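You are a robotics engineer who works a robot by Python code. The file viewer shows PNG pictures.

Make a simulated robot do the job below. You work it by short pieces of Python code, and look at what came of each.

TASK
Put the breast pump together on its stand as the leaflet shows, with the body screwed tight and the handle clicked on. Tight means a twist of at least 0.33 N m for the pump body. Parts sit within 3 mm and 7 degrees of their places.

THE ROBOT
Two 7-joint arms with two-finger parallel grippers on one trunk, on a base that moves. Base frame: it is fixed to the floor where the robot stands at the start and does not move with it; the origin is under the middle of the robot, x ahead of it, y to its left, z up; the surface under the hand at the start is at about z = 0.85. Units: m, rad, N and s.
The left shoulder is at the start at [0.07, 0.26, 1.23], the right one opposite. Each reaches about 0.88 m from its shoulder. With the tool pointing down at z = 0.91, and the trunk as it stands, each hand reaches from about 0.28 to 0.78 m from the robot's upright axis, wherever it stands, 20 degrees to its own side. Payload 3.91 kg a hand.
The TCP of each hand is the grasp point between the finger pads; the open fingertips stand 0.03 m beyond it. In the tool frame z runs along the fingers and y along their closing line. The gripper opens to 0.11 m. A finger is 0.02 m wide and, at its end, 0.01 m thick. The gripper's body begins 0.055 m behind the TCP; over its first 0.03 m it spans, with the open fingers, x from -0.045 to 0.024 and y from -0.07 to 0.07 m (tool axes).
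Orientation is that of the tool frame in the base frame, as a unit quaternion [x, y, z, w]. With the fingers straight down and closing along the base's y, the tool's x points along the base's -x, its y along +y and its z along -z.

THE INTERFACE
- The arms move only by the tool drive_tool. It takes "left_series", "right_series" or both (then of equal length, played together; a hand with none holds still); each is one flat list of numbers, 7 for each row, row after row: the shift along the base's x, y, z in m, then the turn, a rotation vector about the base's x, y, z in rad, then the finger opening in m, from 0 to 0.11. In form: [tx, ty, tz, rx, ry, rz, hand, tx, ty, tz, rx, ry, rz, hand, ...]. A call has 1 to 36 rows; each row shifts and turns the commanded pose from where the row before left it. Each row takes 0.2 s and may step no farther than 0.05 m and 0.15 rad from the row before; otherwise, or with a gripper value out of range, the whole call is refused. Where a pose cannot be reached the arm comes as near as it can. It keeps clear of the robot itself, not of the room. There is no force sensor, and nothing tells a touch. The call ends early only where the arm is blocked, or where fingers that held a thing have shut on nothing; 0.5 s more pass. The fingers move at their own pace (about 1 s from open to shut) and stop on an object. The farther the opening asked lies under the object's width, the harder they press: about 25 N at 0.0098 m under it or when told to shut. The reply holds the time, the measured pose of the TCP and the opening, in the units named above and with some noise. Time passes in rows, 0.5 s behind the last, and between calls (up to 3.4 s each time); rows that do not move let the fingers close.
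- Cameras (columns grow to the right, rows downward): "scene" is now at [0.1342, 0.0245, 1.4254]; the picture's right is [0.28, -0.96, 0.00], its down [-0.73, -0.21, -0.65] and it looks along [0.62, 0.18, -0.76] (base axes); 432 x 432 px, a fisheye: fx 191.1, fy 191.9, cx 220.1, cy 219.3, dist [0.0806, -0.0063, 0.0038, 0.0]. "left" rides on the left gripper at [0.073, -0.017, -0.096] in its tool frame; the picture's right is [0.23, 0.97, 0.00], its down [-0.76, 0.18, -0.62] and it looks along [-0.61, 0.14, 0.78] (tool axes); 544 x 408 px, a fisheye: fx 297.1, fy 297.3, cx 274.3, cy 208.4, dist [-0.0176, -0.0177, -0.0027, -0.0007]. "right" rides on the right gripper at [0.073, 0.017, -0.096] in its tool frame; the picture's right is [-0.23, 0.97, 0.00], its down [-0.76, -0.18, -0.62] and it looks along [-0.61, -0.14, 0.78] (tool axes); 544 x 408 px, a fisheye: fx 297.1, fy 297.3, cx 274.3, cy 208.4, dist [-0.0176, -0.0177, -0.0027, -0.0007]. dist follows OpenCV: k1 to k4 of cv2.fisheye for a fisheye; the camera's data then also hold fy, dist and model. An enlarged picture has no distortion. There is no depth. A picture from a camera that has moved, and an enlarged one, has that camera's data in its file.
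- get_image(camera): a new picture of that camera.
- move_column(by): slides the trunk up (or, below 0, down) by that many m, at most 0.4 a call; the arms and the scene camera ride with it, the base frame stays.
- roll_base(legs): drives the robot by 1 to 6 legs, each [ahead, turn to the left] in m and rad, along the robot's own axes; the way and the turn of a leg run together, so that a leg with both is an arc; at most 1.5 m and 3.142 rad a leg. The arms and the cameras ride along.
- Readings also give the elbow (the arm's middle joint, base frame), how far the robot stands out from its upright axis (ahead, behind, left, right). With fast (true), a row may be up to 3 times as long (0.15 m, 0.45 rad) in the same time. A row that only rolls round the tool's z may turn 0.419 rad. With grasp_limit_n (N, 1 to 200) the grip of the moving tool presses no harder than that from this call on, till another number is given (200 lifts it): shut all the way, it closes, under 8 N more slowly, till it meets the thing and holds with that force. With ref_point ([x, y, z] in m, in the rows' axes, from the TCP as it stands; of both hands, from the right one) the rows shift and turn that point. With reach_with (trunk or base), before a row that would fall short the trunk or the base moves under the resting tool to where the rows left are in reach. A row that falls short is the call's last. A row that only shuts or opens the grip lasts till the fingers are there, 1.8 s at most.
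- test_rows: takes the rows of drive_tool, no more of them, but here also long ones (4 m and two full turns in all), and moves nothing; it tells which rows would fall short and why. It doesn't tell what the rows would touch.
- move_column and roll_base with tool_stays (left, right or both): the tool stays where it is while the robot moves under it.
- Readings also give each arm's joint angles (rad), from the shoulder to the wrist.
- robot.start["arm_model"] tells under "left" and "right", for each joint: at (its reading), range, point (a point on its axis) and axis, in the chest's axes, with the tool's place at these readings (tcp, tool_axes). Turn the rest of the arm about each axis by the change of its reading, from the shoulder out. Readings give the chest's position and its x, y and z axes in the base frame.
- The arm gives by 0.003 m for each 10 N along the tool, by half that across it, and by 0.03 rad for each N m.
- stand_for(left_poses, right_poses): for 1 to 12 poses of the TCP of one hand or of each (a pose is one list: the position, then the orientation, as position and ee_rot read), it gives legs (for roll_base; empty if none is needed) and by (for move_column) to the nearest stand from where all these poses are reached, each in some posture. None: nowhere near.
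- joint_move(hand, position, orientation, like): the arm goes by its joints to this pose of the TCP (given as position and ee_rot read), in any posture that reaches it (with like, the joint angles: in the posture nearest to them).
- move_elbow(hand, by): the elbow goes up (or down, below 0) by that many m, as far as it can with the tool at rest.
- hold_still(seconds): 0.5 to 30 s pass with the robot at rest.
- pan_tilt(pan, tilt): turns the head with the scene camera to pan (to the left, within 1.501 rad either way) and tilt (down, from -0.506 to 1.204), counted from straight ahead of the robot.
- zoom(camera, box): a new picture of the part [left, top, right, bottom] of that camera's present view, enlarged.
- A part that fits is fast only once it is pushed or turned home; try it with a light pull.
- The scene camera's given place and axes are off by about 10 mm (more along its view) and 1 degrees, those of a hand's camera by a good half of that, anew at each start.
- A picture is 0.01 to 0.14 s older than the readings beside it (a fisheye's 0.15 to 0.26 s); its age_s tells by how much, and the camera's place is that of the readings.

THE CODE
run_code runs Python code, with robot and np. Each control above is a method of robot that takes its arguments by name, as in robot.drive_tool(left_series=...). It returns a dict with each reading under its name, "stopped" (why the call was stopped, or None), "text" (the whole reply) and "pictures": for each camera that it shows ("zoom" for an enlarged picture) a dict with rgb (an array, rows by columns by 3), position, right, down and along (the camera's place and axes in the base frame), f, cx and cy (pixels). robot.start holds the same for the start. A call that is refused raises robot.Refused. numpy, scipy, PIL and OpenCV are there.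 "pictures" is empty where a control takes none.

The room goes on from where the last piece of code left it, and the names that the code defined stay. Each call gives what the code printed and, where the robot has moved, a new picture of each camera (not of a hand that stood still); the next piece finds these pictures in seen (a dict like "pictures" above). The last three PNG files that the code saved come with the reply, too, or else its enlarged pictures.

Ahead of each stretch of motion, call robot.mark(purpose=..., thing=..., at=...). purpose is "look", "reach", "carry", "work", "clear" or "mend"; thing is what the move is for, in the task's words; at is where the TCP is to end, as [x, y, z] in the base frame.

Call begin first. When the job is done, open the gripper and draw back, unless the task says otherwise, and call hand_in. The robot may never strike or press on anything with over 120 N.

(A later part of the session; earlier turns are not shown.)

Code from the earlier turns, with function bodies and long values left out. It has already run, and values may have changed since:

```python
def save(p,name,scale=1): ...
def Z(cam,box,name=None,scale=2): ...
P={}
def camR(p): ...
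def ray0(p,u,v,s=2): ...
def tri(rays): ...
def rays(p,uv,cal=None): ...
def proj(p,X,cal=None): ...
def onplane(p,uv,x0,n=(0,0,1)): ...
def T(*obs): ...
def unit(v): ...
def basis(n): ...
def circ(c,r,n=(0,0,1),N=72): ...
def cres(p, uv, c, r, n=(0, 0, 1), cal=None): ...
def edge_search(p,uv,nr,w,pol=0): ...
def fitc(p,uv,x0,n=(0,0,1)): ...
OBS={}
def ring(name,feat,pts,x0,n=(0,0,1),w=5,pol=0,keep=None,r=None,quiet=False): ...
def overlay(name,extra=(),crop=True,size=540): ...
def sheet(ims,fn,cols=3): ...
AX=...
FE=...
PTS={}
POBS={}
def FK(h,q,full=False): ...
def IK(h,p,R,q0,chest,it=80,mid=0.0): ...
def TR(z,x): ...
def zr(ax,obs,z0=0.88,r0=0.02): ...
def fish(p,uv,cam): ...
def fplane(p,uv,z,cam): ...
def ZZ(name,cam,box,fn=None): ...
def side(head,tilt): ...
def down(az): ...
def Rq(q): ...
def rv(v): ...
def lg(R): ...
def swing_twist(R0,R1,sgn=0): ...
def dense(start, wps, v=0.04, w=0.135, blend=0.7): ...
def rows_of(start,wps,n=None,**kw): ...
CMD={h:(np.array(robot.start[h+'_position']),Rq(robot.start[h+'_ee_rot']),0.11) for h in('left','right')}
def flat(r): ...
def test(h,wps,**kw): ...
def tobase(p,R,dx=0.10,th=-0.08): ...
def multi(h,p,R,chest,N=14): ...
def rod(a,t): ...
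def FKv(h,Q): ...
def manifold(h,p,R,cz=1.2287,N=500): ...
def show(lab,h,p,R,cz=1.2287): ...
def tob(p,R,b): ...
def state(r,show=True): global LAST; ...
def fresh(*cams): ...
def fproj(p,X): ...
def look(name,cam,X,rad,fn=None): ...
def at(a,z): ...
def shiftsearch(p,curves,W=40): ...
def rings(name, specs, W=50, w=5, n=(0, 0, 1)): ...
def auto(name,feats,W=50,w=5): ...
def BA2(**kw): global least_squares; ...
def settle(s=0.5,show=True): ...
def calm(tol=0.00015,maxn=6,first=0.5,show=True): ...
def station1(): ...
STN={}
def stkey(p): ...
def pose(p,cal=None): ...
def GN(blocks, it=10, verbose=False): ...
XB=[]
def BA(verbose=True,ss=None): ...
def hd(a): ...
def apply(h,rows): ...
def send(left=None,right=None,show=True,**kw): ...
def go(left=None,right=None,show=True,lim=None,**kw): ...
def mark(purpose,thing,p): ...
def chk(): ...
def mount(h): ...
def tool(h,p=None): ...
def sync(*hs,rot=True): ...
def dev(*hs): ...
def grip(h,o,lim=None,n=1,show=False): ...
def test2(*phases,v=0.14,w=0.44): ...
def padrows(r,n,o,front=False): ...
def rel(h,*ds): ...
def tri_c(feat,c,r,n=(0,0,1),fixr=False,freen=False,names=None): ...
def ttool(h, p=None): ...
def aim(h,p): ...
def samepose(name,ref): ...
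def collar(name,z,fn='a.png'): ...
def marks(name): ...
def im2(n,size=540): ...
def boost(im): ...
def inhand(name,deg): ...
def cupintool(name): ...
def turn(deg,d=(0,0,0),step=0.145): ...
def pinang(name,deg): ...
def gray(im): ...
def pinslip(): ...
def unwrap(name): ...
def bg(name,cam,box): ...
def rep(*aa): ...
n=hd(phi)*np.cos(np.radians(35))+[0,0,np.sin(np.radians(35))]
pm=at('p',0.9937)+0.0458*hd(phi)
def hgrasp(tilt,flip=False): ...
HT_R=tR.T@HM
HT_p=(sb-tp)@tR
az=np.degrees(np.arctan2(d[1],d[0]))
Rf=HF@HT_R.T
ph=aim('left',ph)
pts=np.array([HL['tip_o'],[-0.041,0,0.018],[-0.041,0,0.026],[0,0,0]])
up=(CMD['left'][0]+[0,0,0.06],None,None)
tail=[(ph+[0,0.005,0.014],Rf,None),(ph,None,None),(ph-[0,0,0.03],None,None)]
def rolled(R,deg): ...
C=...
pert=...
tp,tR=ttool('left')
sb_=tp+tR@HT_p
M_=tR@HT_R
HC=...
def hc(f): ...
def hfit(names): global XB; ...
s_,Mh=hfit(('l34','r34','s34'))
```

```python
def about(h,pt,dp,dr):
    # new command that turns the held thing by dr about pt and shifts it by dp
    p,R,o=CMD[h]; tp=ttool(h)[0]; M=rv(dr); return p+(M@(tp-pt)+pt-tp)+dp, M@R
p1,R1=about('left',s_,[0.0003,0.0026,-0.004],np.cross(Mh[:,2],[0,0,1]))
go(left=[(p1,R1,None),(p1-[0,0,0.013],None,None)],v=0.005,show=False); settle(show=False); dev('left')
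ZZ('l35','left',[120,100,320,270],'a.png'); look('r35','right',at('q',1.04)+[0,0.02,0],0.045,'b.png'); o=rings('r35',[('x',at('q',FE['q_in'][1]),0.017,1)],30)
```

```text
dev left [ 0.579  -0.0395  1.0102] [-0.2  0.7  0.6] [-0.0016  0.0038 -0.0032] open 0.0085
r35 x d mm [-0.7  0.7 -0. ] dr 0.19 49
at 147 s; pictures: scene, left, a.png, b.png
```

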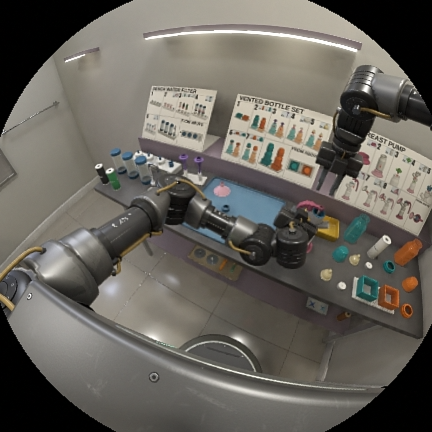

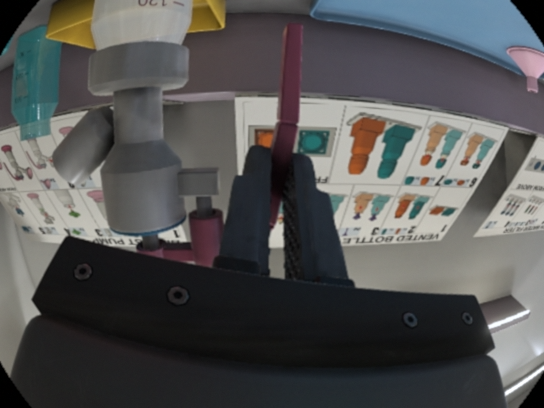

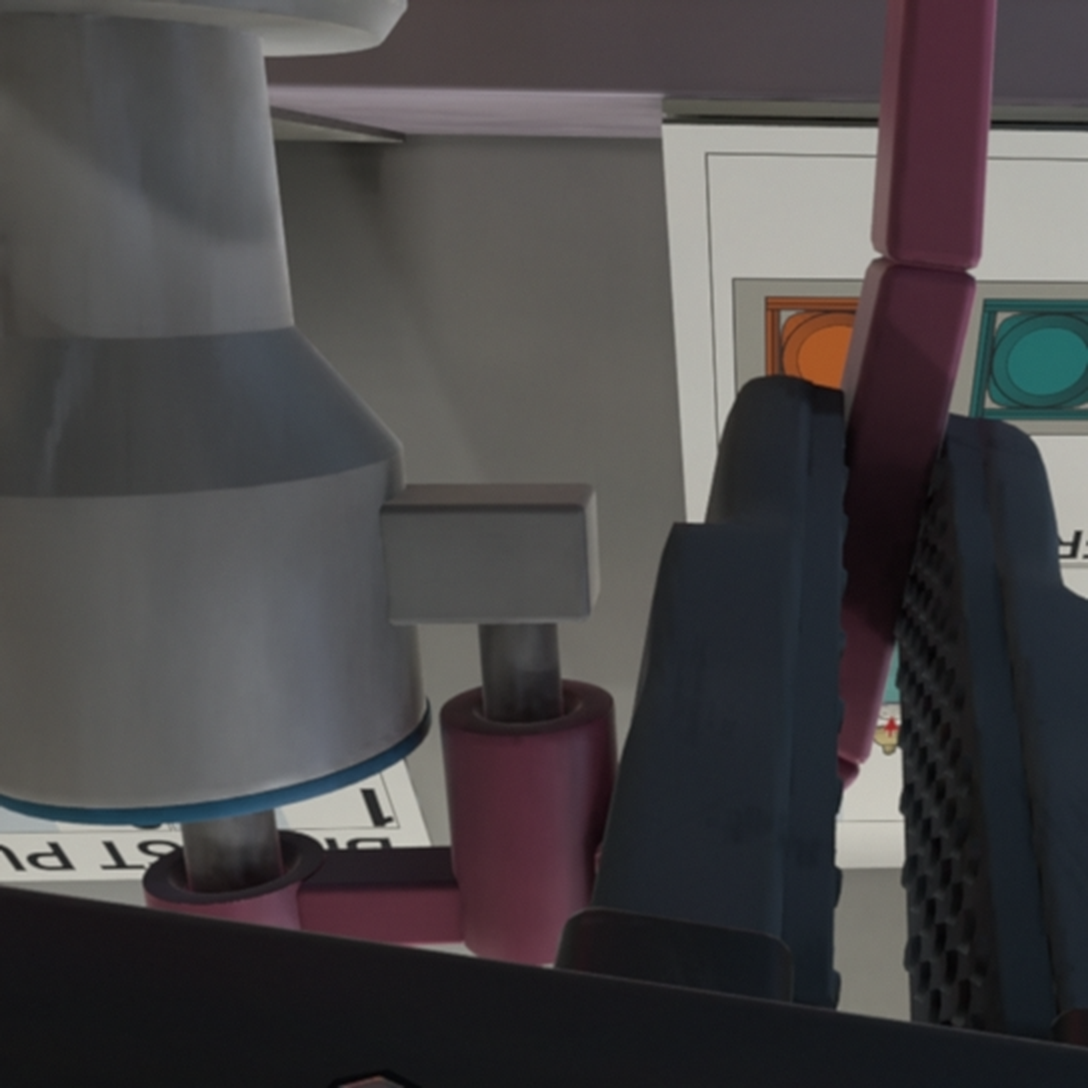

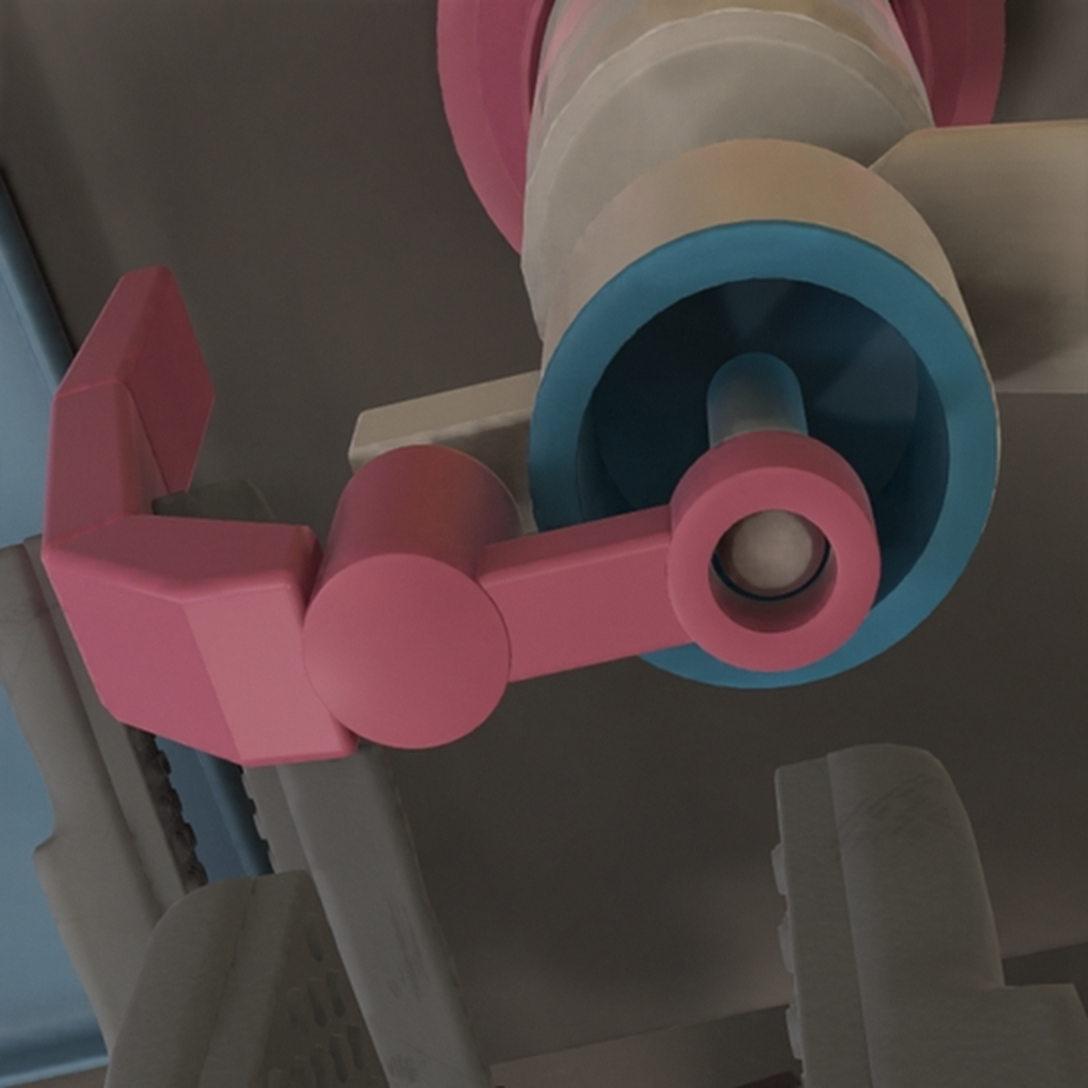

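```python
mark('work','handle',CMD['left'][0]-[0,0,0.01])
go(left=rel('left',[0.0006,-0.0009,-0.012]),v=0.005,show=False); settle(show=False); dev('left')
ZZ('l36','left',[120,100,320,270],'a.png'); look('r36','right',at('q',1.04)+[0,0.02,0],0.045,'b.png'); o=rings('r36',[('x',at('q',FE['q_in'][1]),0.017,1)],30)
```

```text
dev left [ 0.579  -0.0375  0.9992] [-0.9  3.6  1.6] [-0.0084 -0.0047  0.0028] open 0.0085
r36 x d mm [-1.1  1.5 -0. ] dr 0.15 60
at 149 s; pictures: scene, left, a.png, b.png
```

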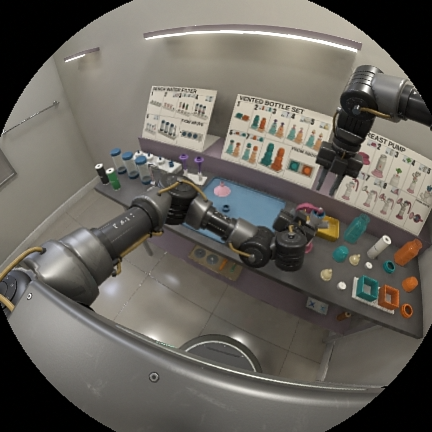

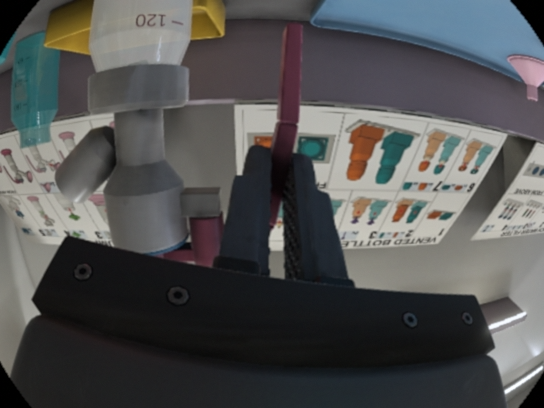

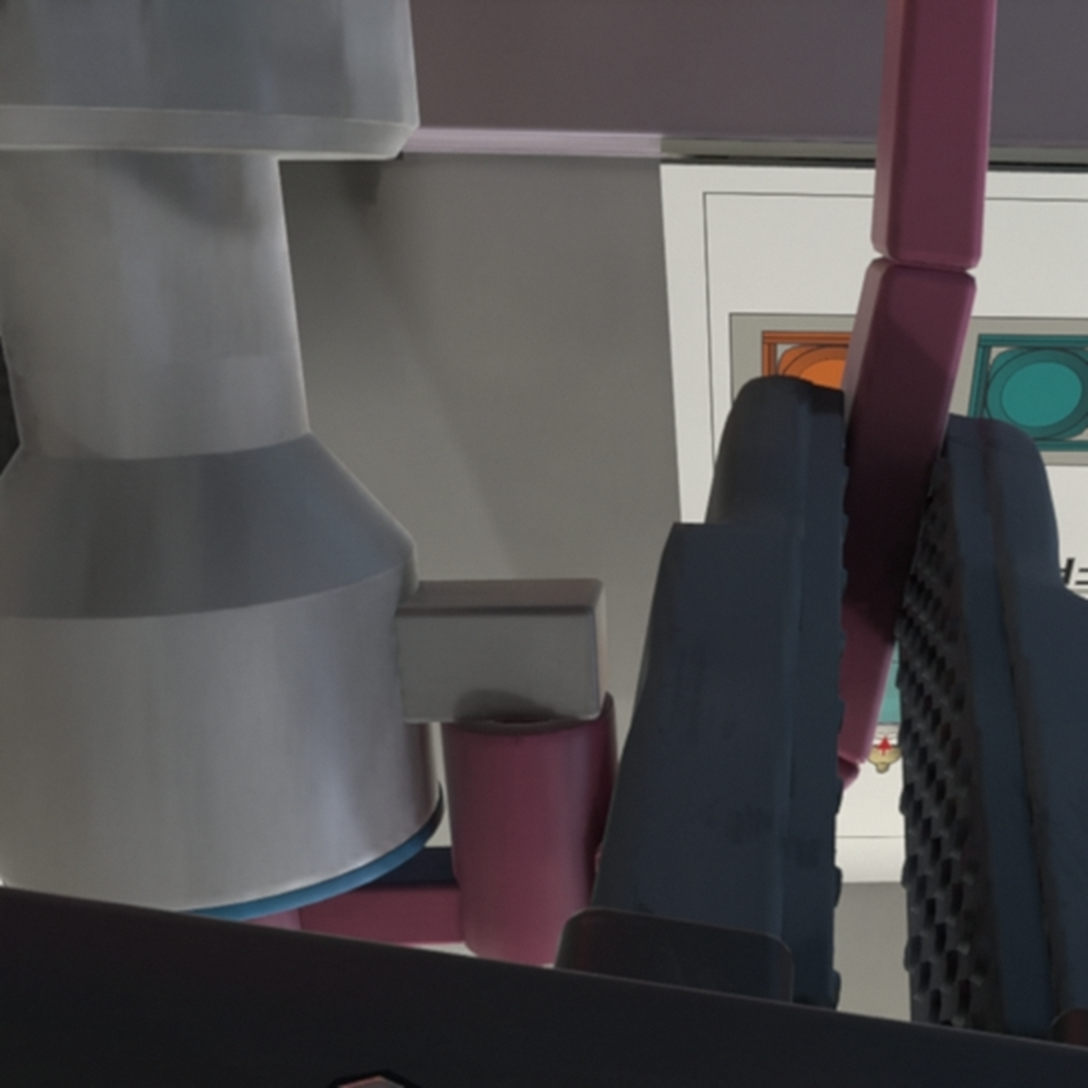

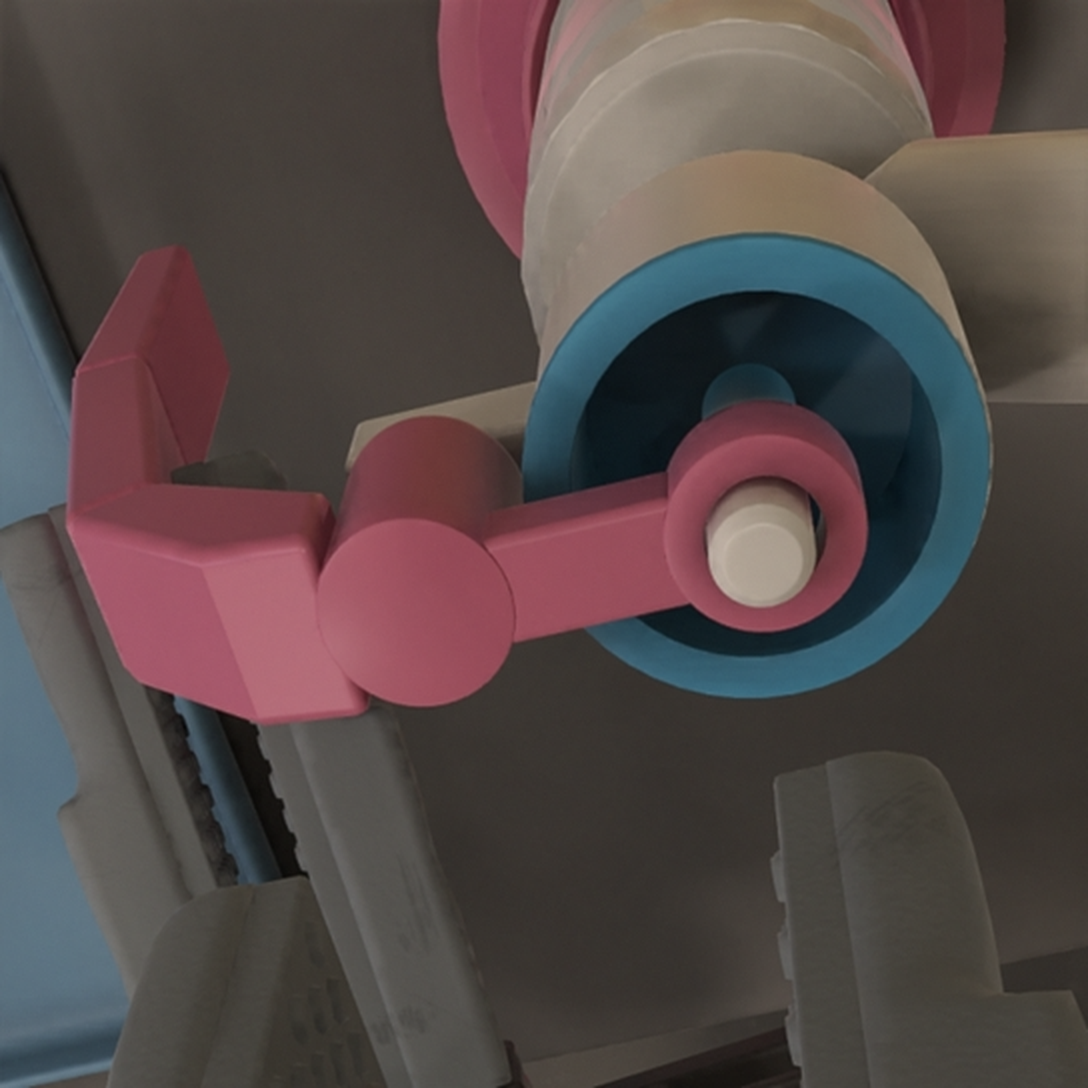

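```python
send(left=[[0.0003,-0.0006,-0.002,0,0,0,0]]*2,show=False); settle(show=False); dev('left')
ZZ('l37','left',[170,175,240,235],'a.png'); look('r37','right',at('q',1.04)+[0,0.02,0],0.045); o=rings('r37',[('x',at('q',FE['q_in'][1]),0.017,1)],60)
sheet([im2('l37'),im2('r37')],'a.png',2)
```

```text
dev left [ 0.5811 -0.0409  0.998 ] [0.7 1.4 4.5] [-0.012  -0.007   0.0001] open 0.0085
r37 x d mm [-0.3  1.6 -0. ] dr 0.14 61
at 150 s; pictures: scene, a.png
```

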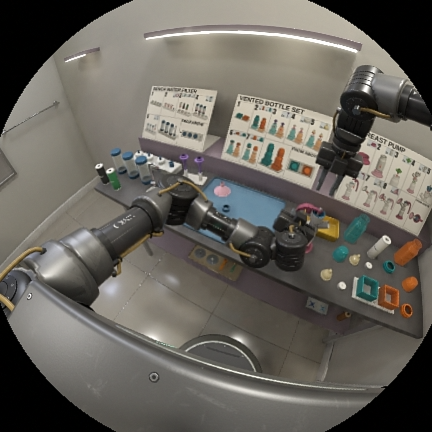

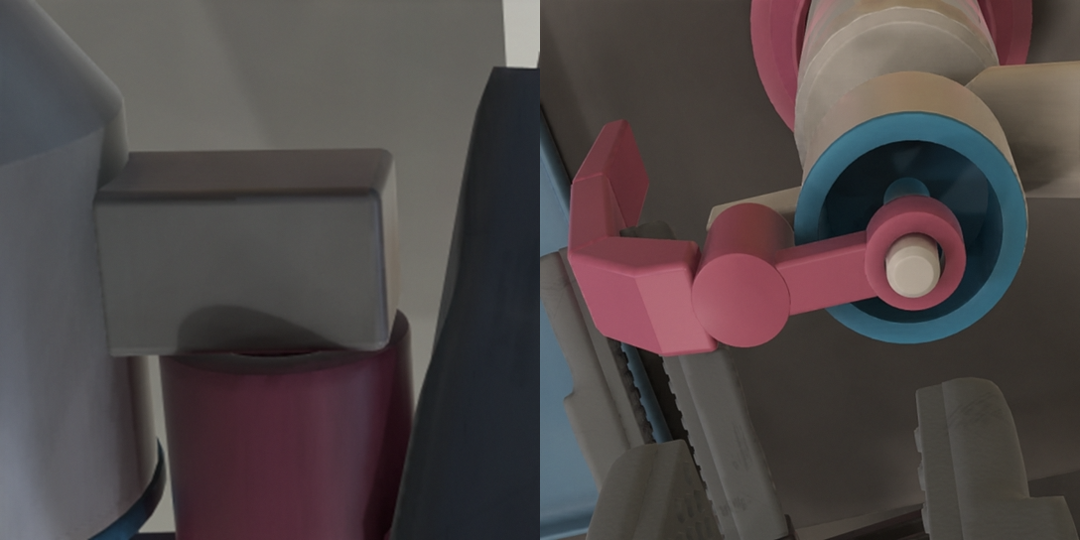

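```python
ZZ('l37w','left',[90,60,260,260])
send(left=[[0,0,0.003,0,0,0,0]]*3,show=False); settle(show=False); dev('left')
ZZ('l38','left',[170,175,240,235]); ZZ('l38w','left',[90,60,260,260]); look('r38','right',at('q',1.04)+[0,0.02,0],0.045); o=rings('r38',[('x',at('q',FE['q_in'][1]),0.017,1)],80)
tri_c('x',at('q',1.027),0.017,fixr=True,names=['r37']);tri_c('x',at('q',1.027),0.017,fixr=True,names=['r38'])
sheet([im2('l37'),im2('l37w'),im2('r37'),im2('l38'),im2('l38w'),im2('r38')],'a.png')
```

```text
dev left [ 0.5813 -0.0408  1.0037] [0.9 1.5 1.1] [-0.0026  0.0021 -0.0022] open 0.0085
r38 x d mm [ 0.9  0.5 -0. ] dr 0.41 61
x [ 0.6007 -0.1069  1.0282] r 0.0170  [('r37', 0.5)]
x [ 0.603  -0.1082  1.0313] r 0.0170  [('r38', 0.3)]
at 152 s; pictures: scene, left, a.png
```

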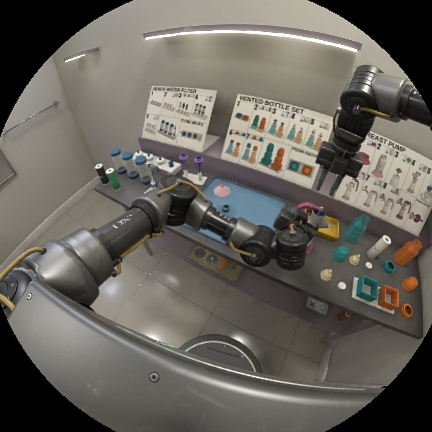

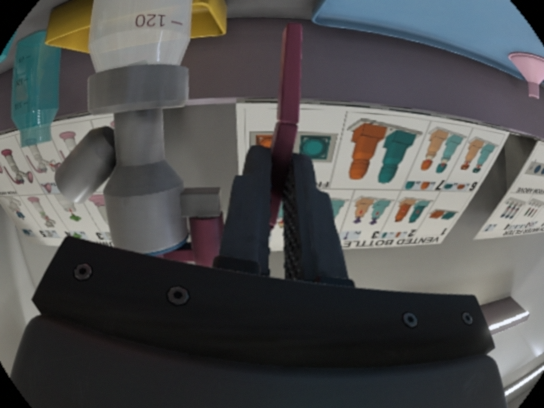

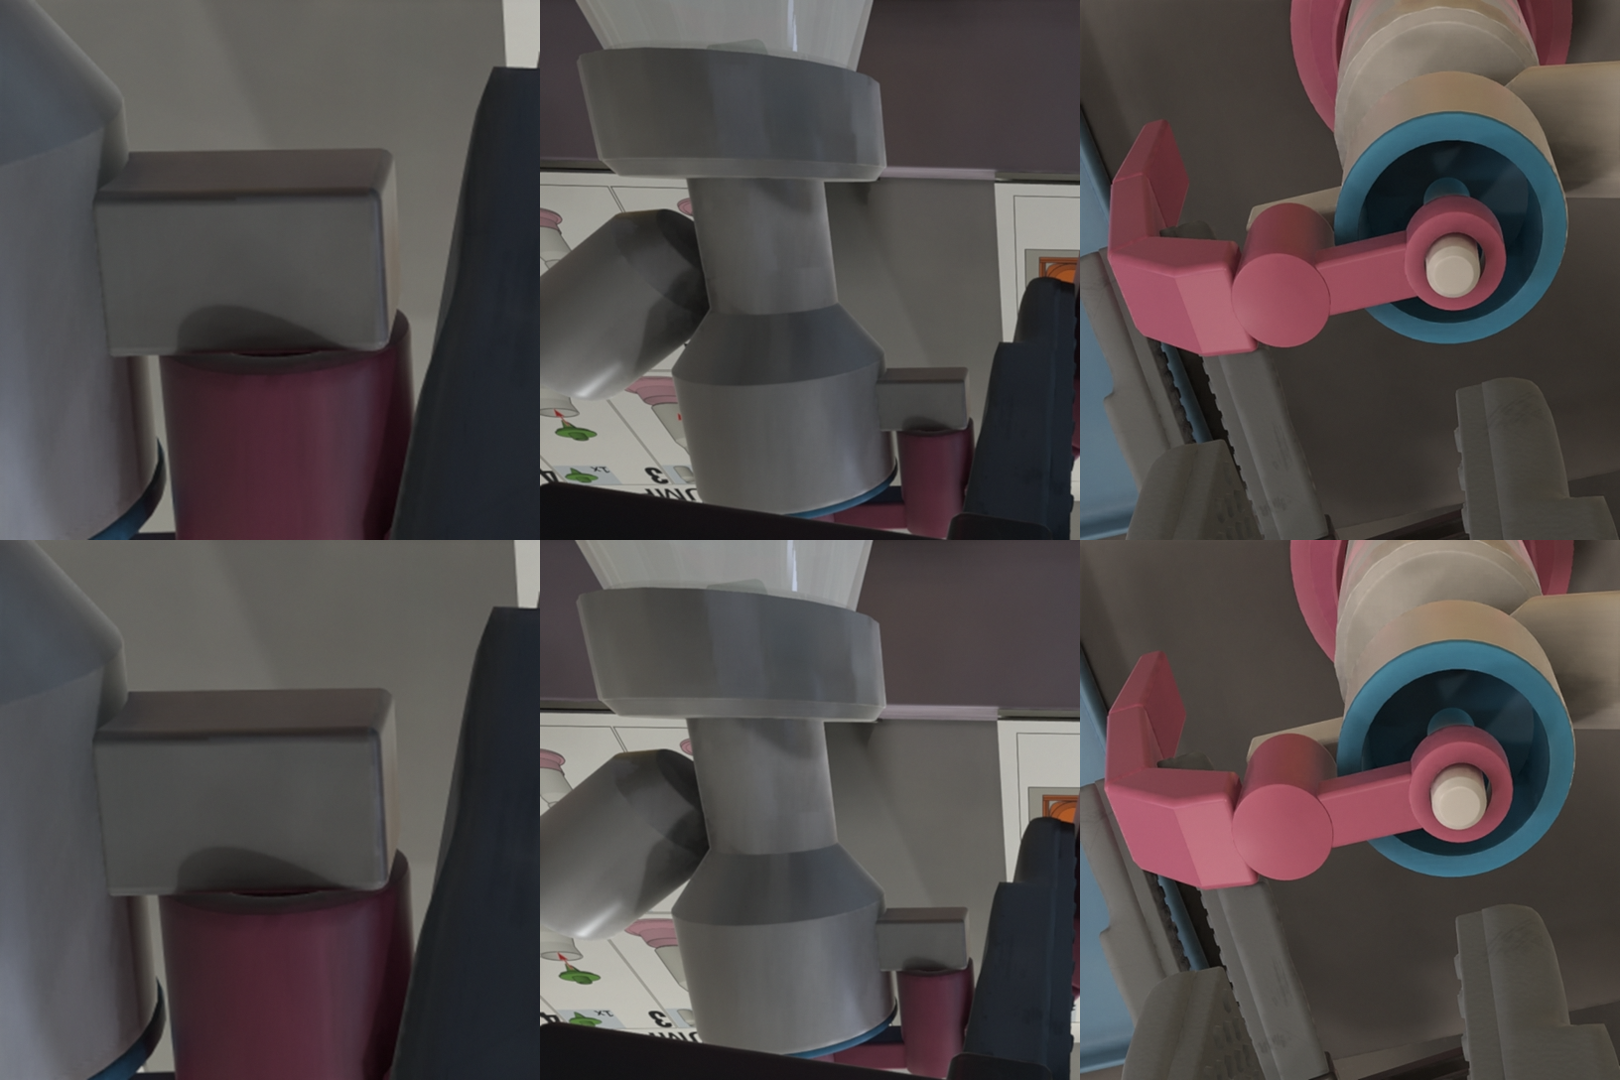

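```python
send(left=[[-0.0002,0,-0.002,0,0,0,0]]*2,show=False); fresh(); dev('left')
AXH=hd(84.5); RH_R=TR(AXH,[1,0,0]); LH_R=TR(-AXH,[1,0,0]); HC0=np.array([0.57,-0.02,1.16])
pL=CMD['left'][0]; RL=CMD['left'][1]
WL=[(pL-0.05*RL[:,2],None,0.024),([0.545,0.10,1.04],None,0.045),(at('sh',1.01),down(70),None,1),(at('sh',0.965),None,None)]
WL=[WL[0],(at('sh',1.01),down(70),0.045,1),WL[3]]
WR=[(HC0-0.06*AXH,RH_R,0.10)]
test2({'left':WL,'right':WR},{'left':[(at('sh',0.926),None,None),(at('sh',1.0),None,None),(HC0+0.07*AXH,LH_R,None)]},{'right':[(HC0-0.021*AXH,None,None)]},
 {'left':[(HC0+0.12*AXH,None,None),(at('q',0.93)-0.09*hd(-25),side(-25,12),None),(at('q',0.905)-0.011*hd(-25),None,None)],'right':[(pm+0.1*n,TR(-n,[1,0,0]),None)]})
```

```text
dev left [ 0.5809 -0.0407  0.9989] [0.8 1.5 0.3] [-0.0072  0.0002 -0.0004] open 0.0085
[6, 12, 13, 19] left hand would fall short: row 2, 3, 4, 5, 6, 7, 8, 9, 10, 11, 12, 13, 14, 15, 16, 17, 18, 19 (row 2: the arm would meet the robot's body; short by 0.005 m and 0.035 rad; another posture of the arm reaches the last pose; with reach_with the robot looks for a place from which the rows are in reach)
at 152 s; pictures: scene
```

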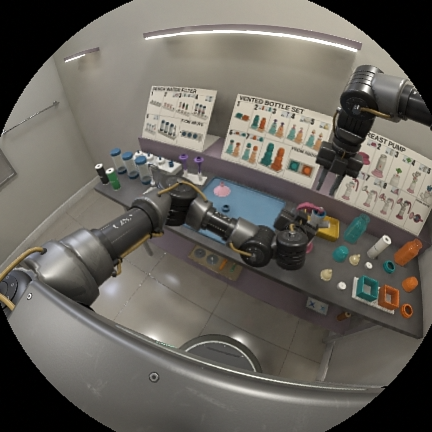

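```python
back=(pL-0.04*RL[:,2],None,0.024)
rest=({'left':[(at('sh',0.926),None,None),(at('sh',1.0),None,None),(HC0+0.07*AXH,LH_R,None)]},{'right':[(HC0-0.021*AXH,None,None)]},
 {'left':[(HC0+0.12*AXH,None,None),(at('q',0.93)-0.09*hd(-25),side(-25,12),None),(at('q',0.905)-0.011*hd(-25),None,None)],'right':[(pm+0.1*n,TR(-n,[1,0,0]),None)]})
CL={'a':[back,([0.555,0.07,1.03],rolled(side(-35,35),-160),0.045),(at('sh',1.01),down(70),0.045),WL[2]],
'b':[back,([0.56,0.10,1.03],rolled(side(-45,45),-140),0.045),(at('sh',1.01),down(70),0.045),WL[2]]}
for k in CL: test2({'left':CL[k],'right':WR},*rest)
```

```text
[6, 12, 13, 19] every row is in reach
[6, 12, 13, 19] left hand would fall short: row 3, 4, 5, 6, 7, 8, 9, 10, 11, 12, 13, 14, 15, 16, 17, 18, 19 (row 3: the arm would meet the robot's body; short by 0.032 m and 0.244 rad; another posture of the arm reaches the last pose; with reach_with the robot looks for a place from which the rows are in reach)
at 152 s; pictures: scene
```

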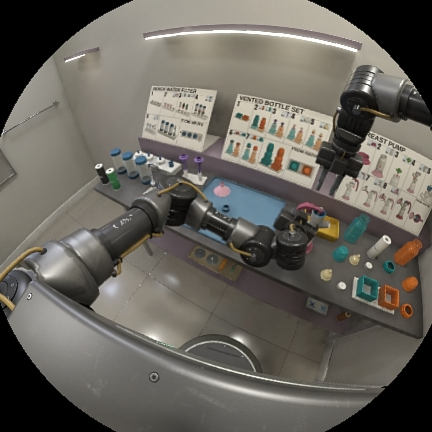

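```python
back=(pL-0.042*RL[:,2],None,0.024,0,0.018)
rl=rows_of(CMD['left'],[back]+CL['a'][1:]); rl[:5,6]=0.024; rr=rows_of(CMD['right'],WR,n=len(rl))
t=robot.test_rows(left_series=flat(rl),right_series=flat(rr))['text']; print(len(rl),t)
p,R,_=CMD['left']
for x in rl[:7]:
    p=p+x[:3];R=rv(x[3:6])@R; print(((p+R@[0,-0.017,0.03]-pL)@RL).round(3))
p,R,_=CMD['right']; zs=[]
for x in rr:
    p=p+x[:3];R=rv(x[3:6])@R; zs.append(min((p+R@[0,s*a,b])[2] for s in(1,-1) for a,b in((0.06,0.03),(0.07,0.005),(0.07,-0.055))))
print(min(zs))
if t.startswith('every'):
    mark('clear','handle',back[0]); grip('left',0.024)
    mark('reach','breast shield',at('sh',0.926))
    send(left=rl,right=rr); calm(show=False); dev()
    look('l39','left',at('sh',0.885),0.05,'a.png'); auto('l39',['sh_hole'],70)
    look('s39','scene',at('q',0.95),0.11,'b.png')
```

```text
21 every row is in reach
[ 0.    -0.017  0.026]
[-0.    -0.017  0.013]
[ 0.    -0.016 -0.004]
[ 0.002 -0.005 -0.012]
[ 0.005  0.013 -0.014]
[ 0.008  0.032 -0.015]
[ 0.011  0.051 -0.017]
1.0836900549191968
left opening 0.0241
stopped: None t 159.4 chest [0.0007, -0.0084, 1.2284]
left [0.5653 0.3036 0.9646] err mm [-0.5  1.7 -0.4] rot err [-0.0028  0.0005  0.0109] open 0.0455 q [ 1.75  0.42 -1.94  1.39 -1.31  0.22  0.5 ] el [0.37 0.43 1.28]
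right [ 0.5664 -0.0807  1.1608] err mm [ 2.1 -1.   0.8] rot err [-0.0069  0.0032  0.0026] open 0.1 q [ 1.44  0.98 -1.61  1.91  0.05  0.42 -0.13] el [ 0.37 -0.52  1.2 ]
dev left [0.5645 0.3033 0.9641] [-1.3  1.3 -0.9] [-0.001   0.0008  0.0086] open 0.0455
dev right [ 0.5658 -0.079   1.1599] [ 1.5  0.7 -0.1] [-0.0059  0.0001  0.0043] open 0.1
l39 sh_hole d mm [ 0.1  0.9 -0. ] dr -0.02 72
at 160 s; pictures: scene, right, left, a.png, b.png
```

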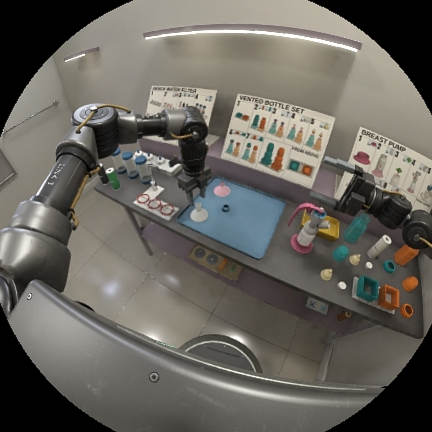

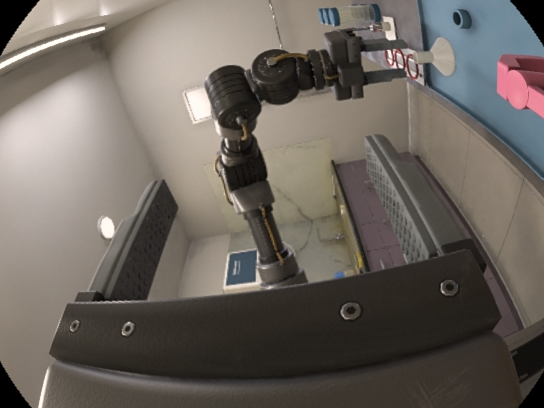

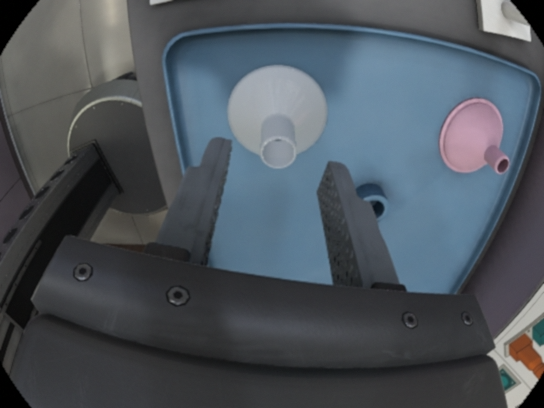

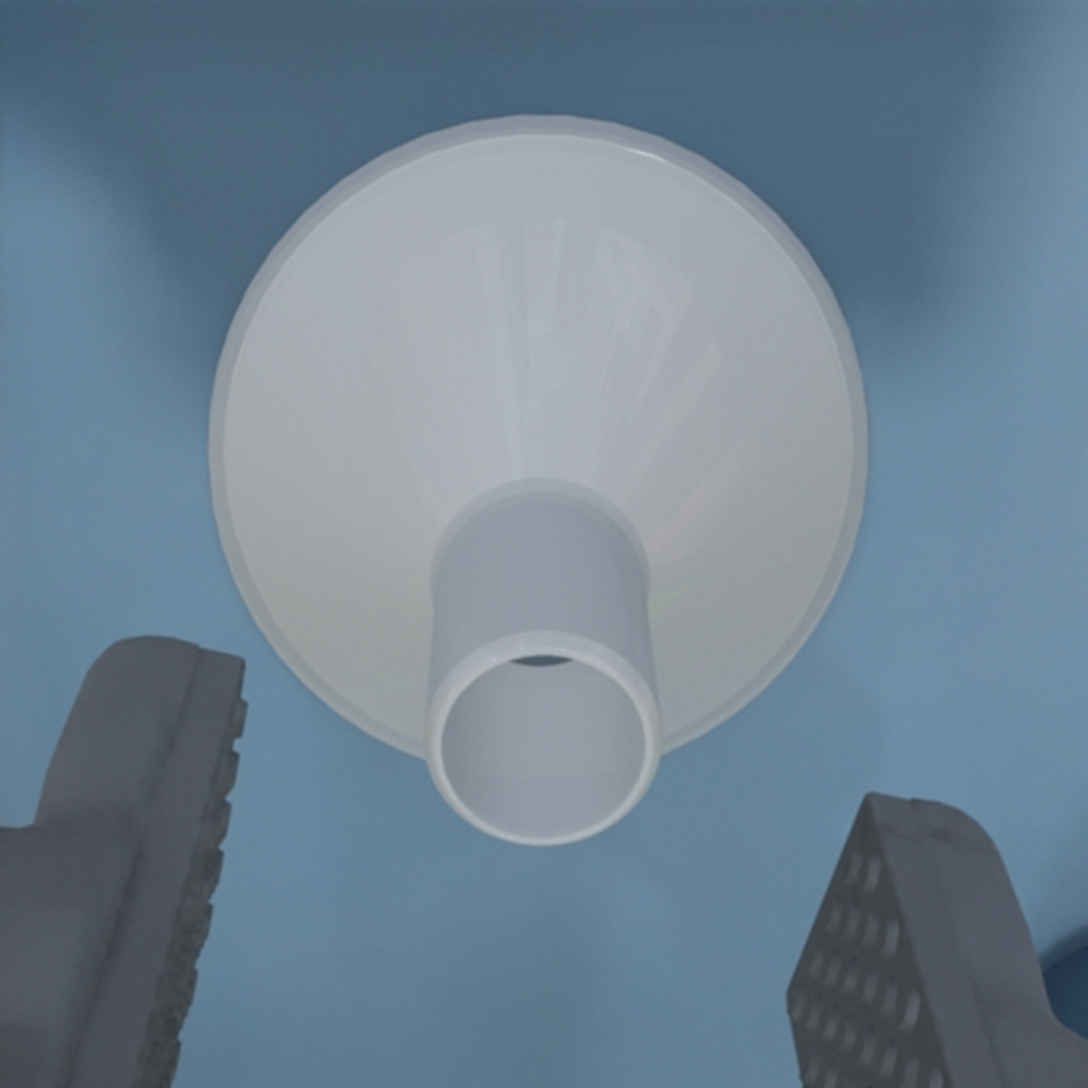

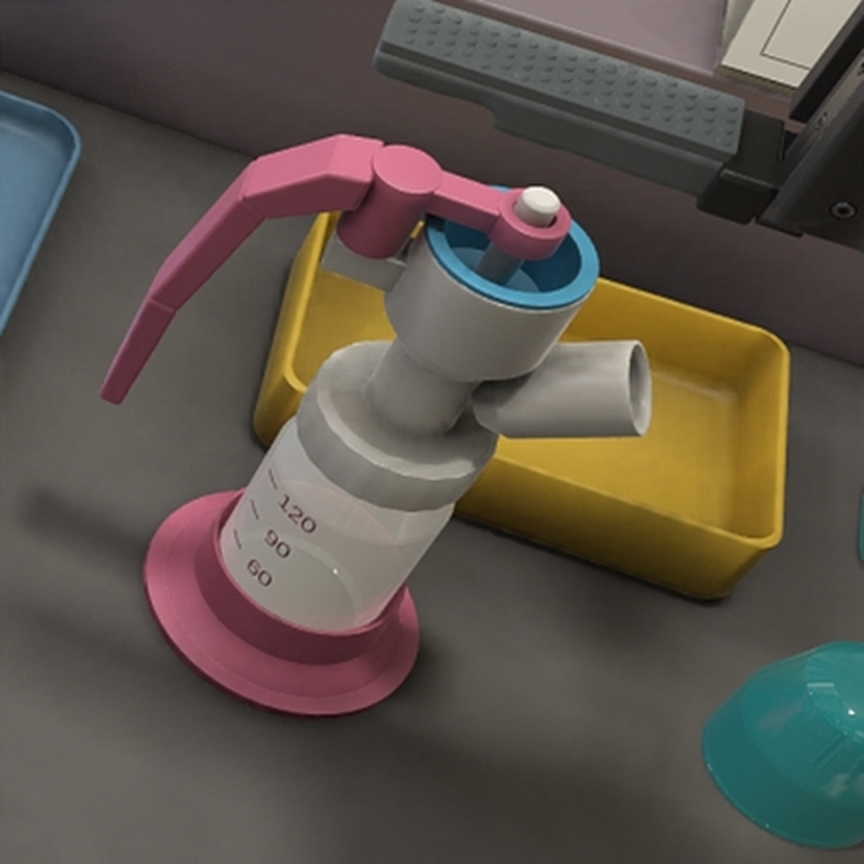

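```python
look('l39c','left',at('cu',0.88),0.045); auto('l39c',['cu_hole'],60)
look('r39','right',at('sh',0.88),0.045)
BA(False); rep('sh','cu'); print(ttool('left')[0])
g=aim('left',at('sh',0.924))
go(left=[(g+[0,0,0.025],None,0.036),(g,None,None)],v=0.018,show=False)
grip('left',0,15); fresh(); dev('left')
assert 0.017<LAST['left_opening']<0.024
mark('carry','breast shield (to the right hand)',HC0+0.068*AXH)
go(left=[(g+[0,0,0.06],None,None),(HC0+0.11*AXH,LH_R,None),(HC0+0.068*AXH,None,None)]); calm(show=False); dev()
look('l40','left',HC0,0.06,'a.png'); look('r40','right',HC0,0.06,'b.png'); look('s40','scene',HC0,0.07)
sheet([im2('s40',700),im2('r39',700)],'c.png',2)
```

```text
l39c cu_hole d mm [-1.3  1.4  0. ] dr -0.08 72
sh [0.5659 0.3019] [('sh_rim', array([0.8566, 0.0365])), ('sh_hole', array([0.9175, 0.0086]))]
cu [0.7365 0.2764] [('cu_rim', array([0.857 , 0.0369])), ('cu_hole', array([0.9044, 0.0064]))]
[0.5646 0.3037 0.9642]
left opening 0.0202
dev left [0.5697 0.3009 0.9225] [ 2.6  0.8 -2.3] [-0.0017  0.0031  0.0076] open 0.0202
stopped: None t 167.3 chest [0.0009, -0.008, 1.2292]
left [0.5767 0.049  1.1603] err mm [0.2 1.3 0.3] rot err [ 0.0045  0.0054 -0.003 ] open 0.0202 q [ 1.36  0.45 -1.34  1.41 -0.34  0.82 -0.31] el [0.36 0.44 1.16]
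right [ 0.5668 -0.0808  1.1607] err mm [ 2.5 -1.1  0.7] rot err [-0.0069  0.0032  0.0026] open 0.1 q [ 1.44  0.98 -1.61  1.91  0.05  0.42 -0.13] el [ 0.37 -0.52  1.2 ]
dev left [0.575  0.0486 1.1598] [-1.5  0.9 -0.2] [ 0.0036  0.0044 -0.0023] open 0.0202
dev right [ 0.566  -0.0789  1.1601] [1.7 0.8 0.1] [-0.0059  0.0001  0.0043] open 0.1
at 169 s; pictures: scene, left, a.png, b.png, c.png
```

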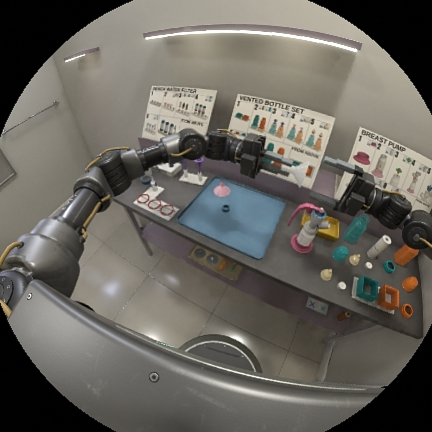

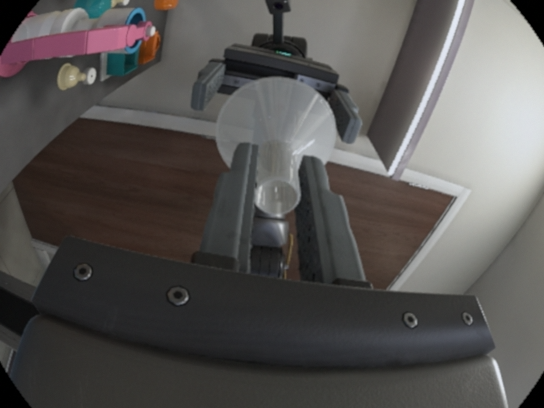

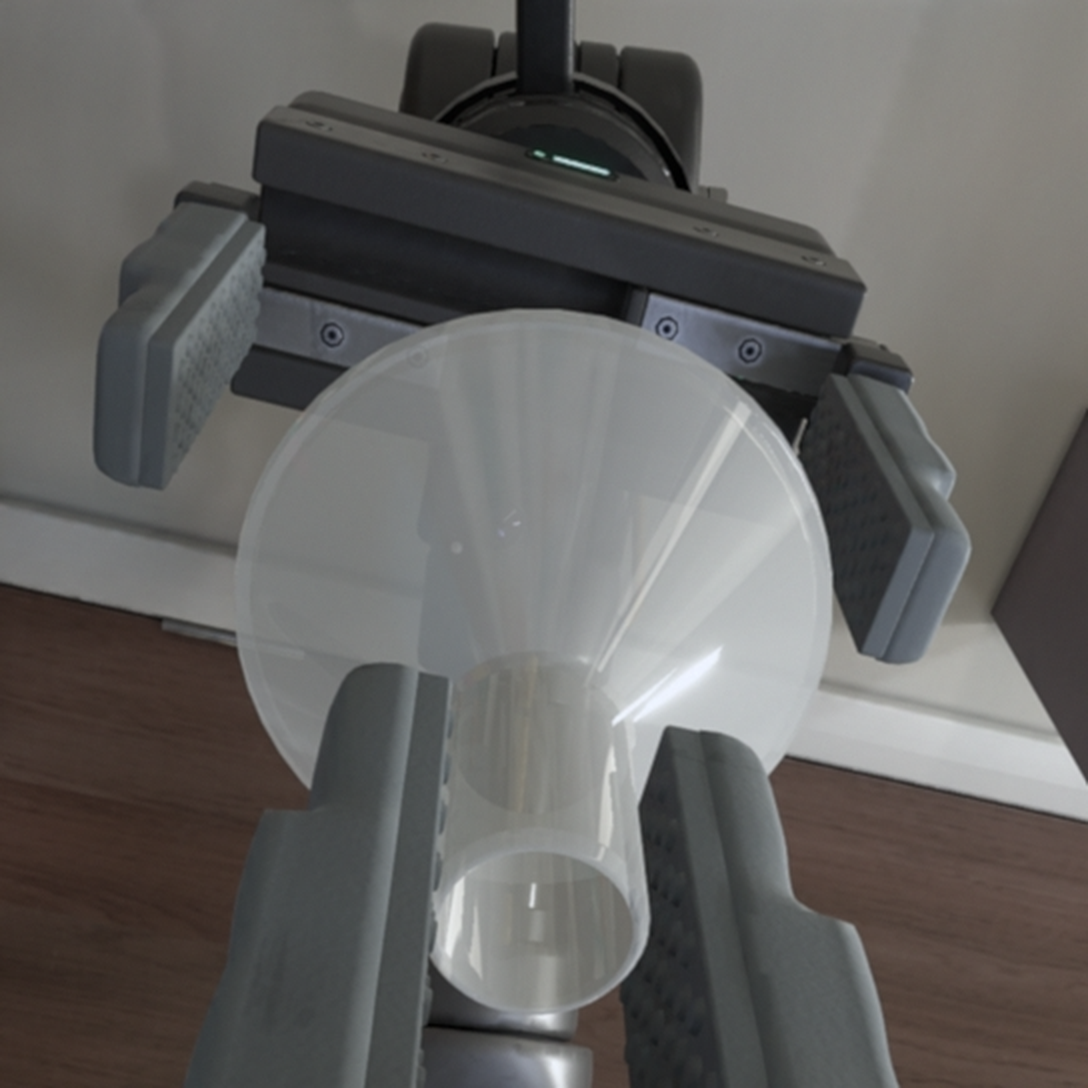

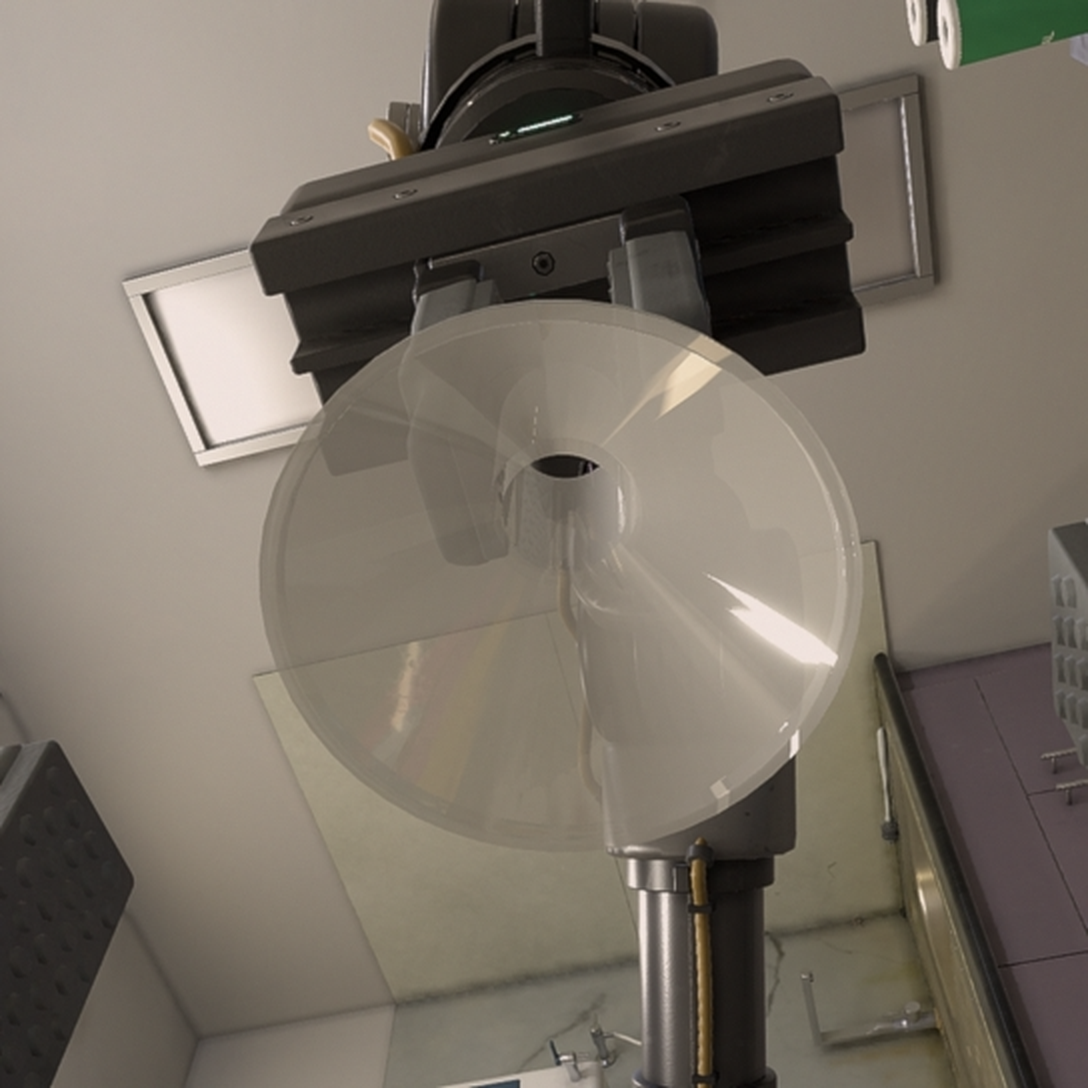

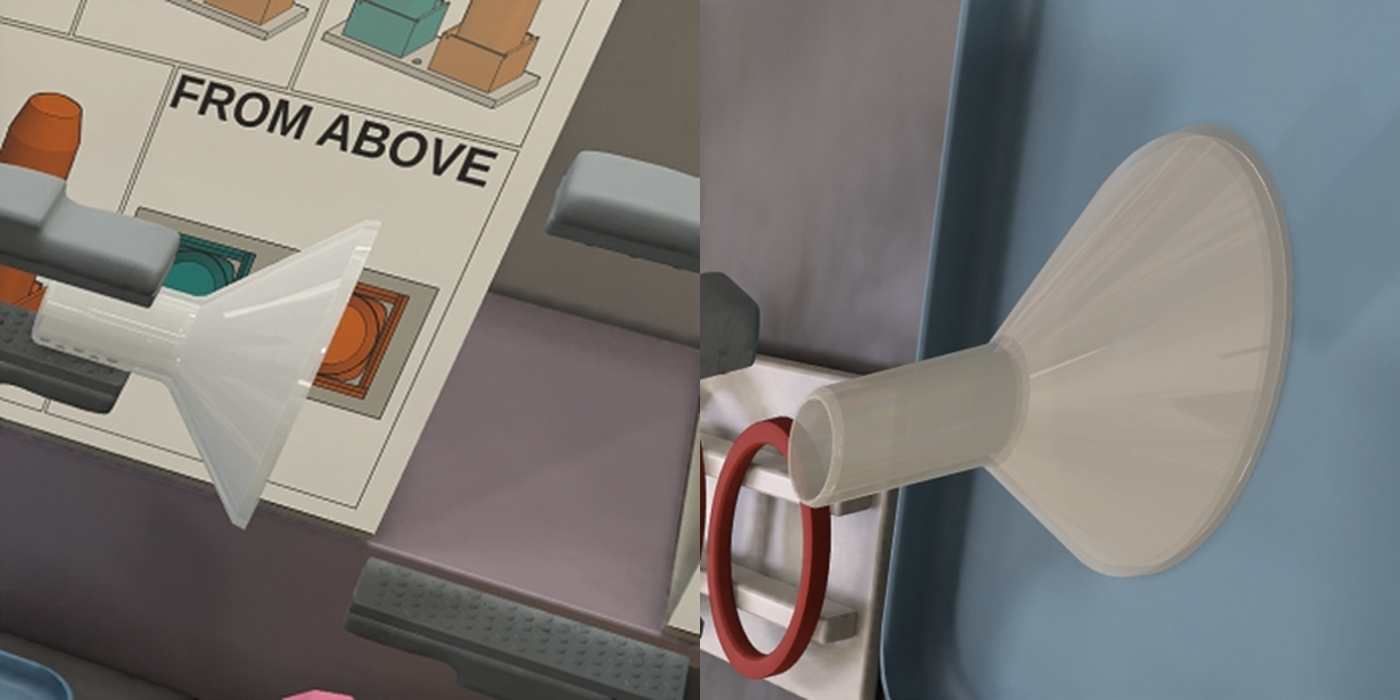

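```python
ring('l40','rim40',[(235,580),(330,385),(540,309),(750,395),(832,590)],HC0,n=AXH,keep=lambda u,v:v<740,w=4)
ring('r40','rim40',[(260,570),(350,378),(560,299),(770,378),(862,570),(560,852)],HC0,n=AXH,w=4)
c,r_,nn=tri_c('rim40',HC0,0.037,AXH,freen=True)
tp,tR=ttool('right'); print((c-tp)@tR,nn@tR)
g=aim('right',c-0.018*tR[:,2])
mark('reach','breast shield (take it by the rim)',g)
go(right=[(g,None,0.092)],v=0.015,show=False); settle(show=False); dev()
look('r41','right',c,0.055); tp,tR=ttool('right'); o=rings('r41',[('x',c,r_,0)],30,4,n=nn); print((o['x'][0]-tp)@tR)
look('s41','scene',HC0,0.07); sheet([overlay('r41',size=700),im2('s41',700)],'a.png',2)
```

```text
l40 rim40 c [ 0.5675 -0.0198  1.16  ] r 0.0368 n 39 rms 0.61
r40 rim40 c [ 0.5679 -0.0198  1.1599] r 0.0367 n 60 rms 0.49
rim40 [ 0.5678 -0.0194  1.1599] r 0.0367 [0.0884 0.9961 0.0038] [('l40', 0.7), ('r40', 0.4)]
[-0.0037 -0.0002  0.0595] [-0.0032 -0.0097  0.9999]
dev left [0.5748 0.0483 1.1602] [-1.7  0.6  0.2] [ 0.0035  0.0044 -0.0023] open 0.0202
dev right [ 0.5661 -0.0385  1.161 ] [ 1.7 -0.4  1.1] [-0.0053  0.0006  0.0035] open 0.093
r41 x d mm [-1.2  0.1  1.2] dr 0.35 55
[-0.0012 -0.0002  0.0192]
at 171 s; pictures: scene, right, a.png
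```

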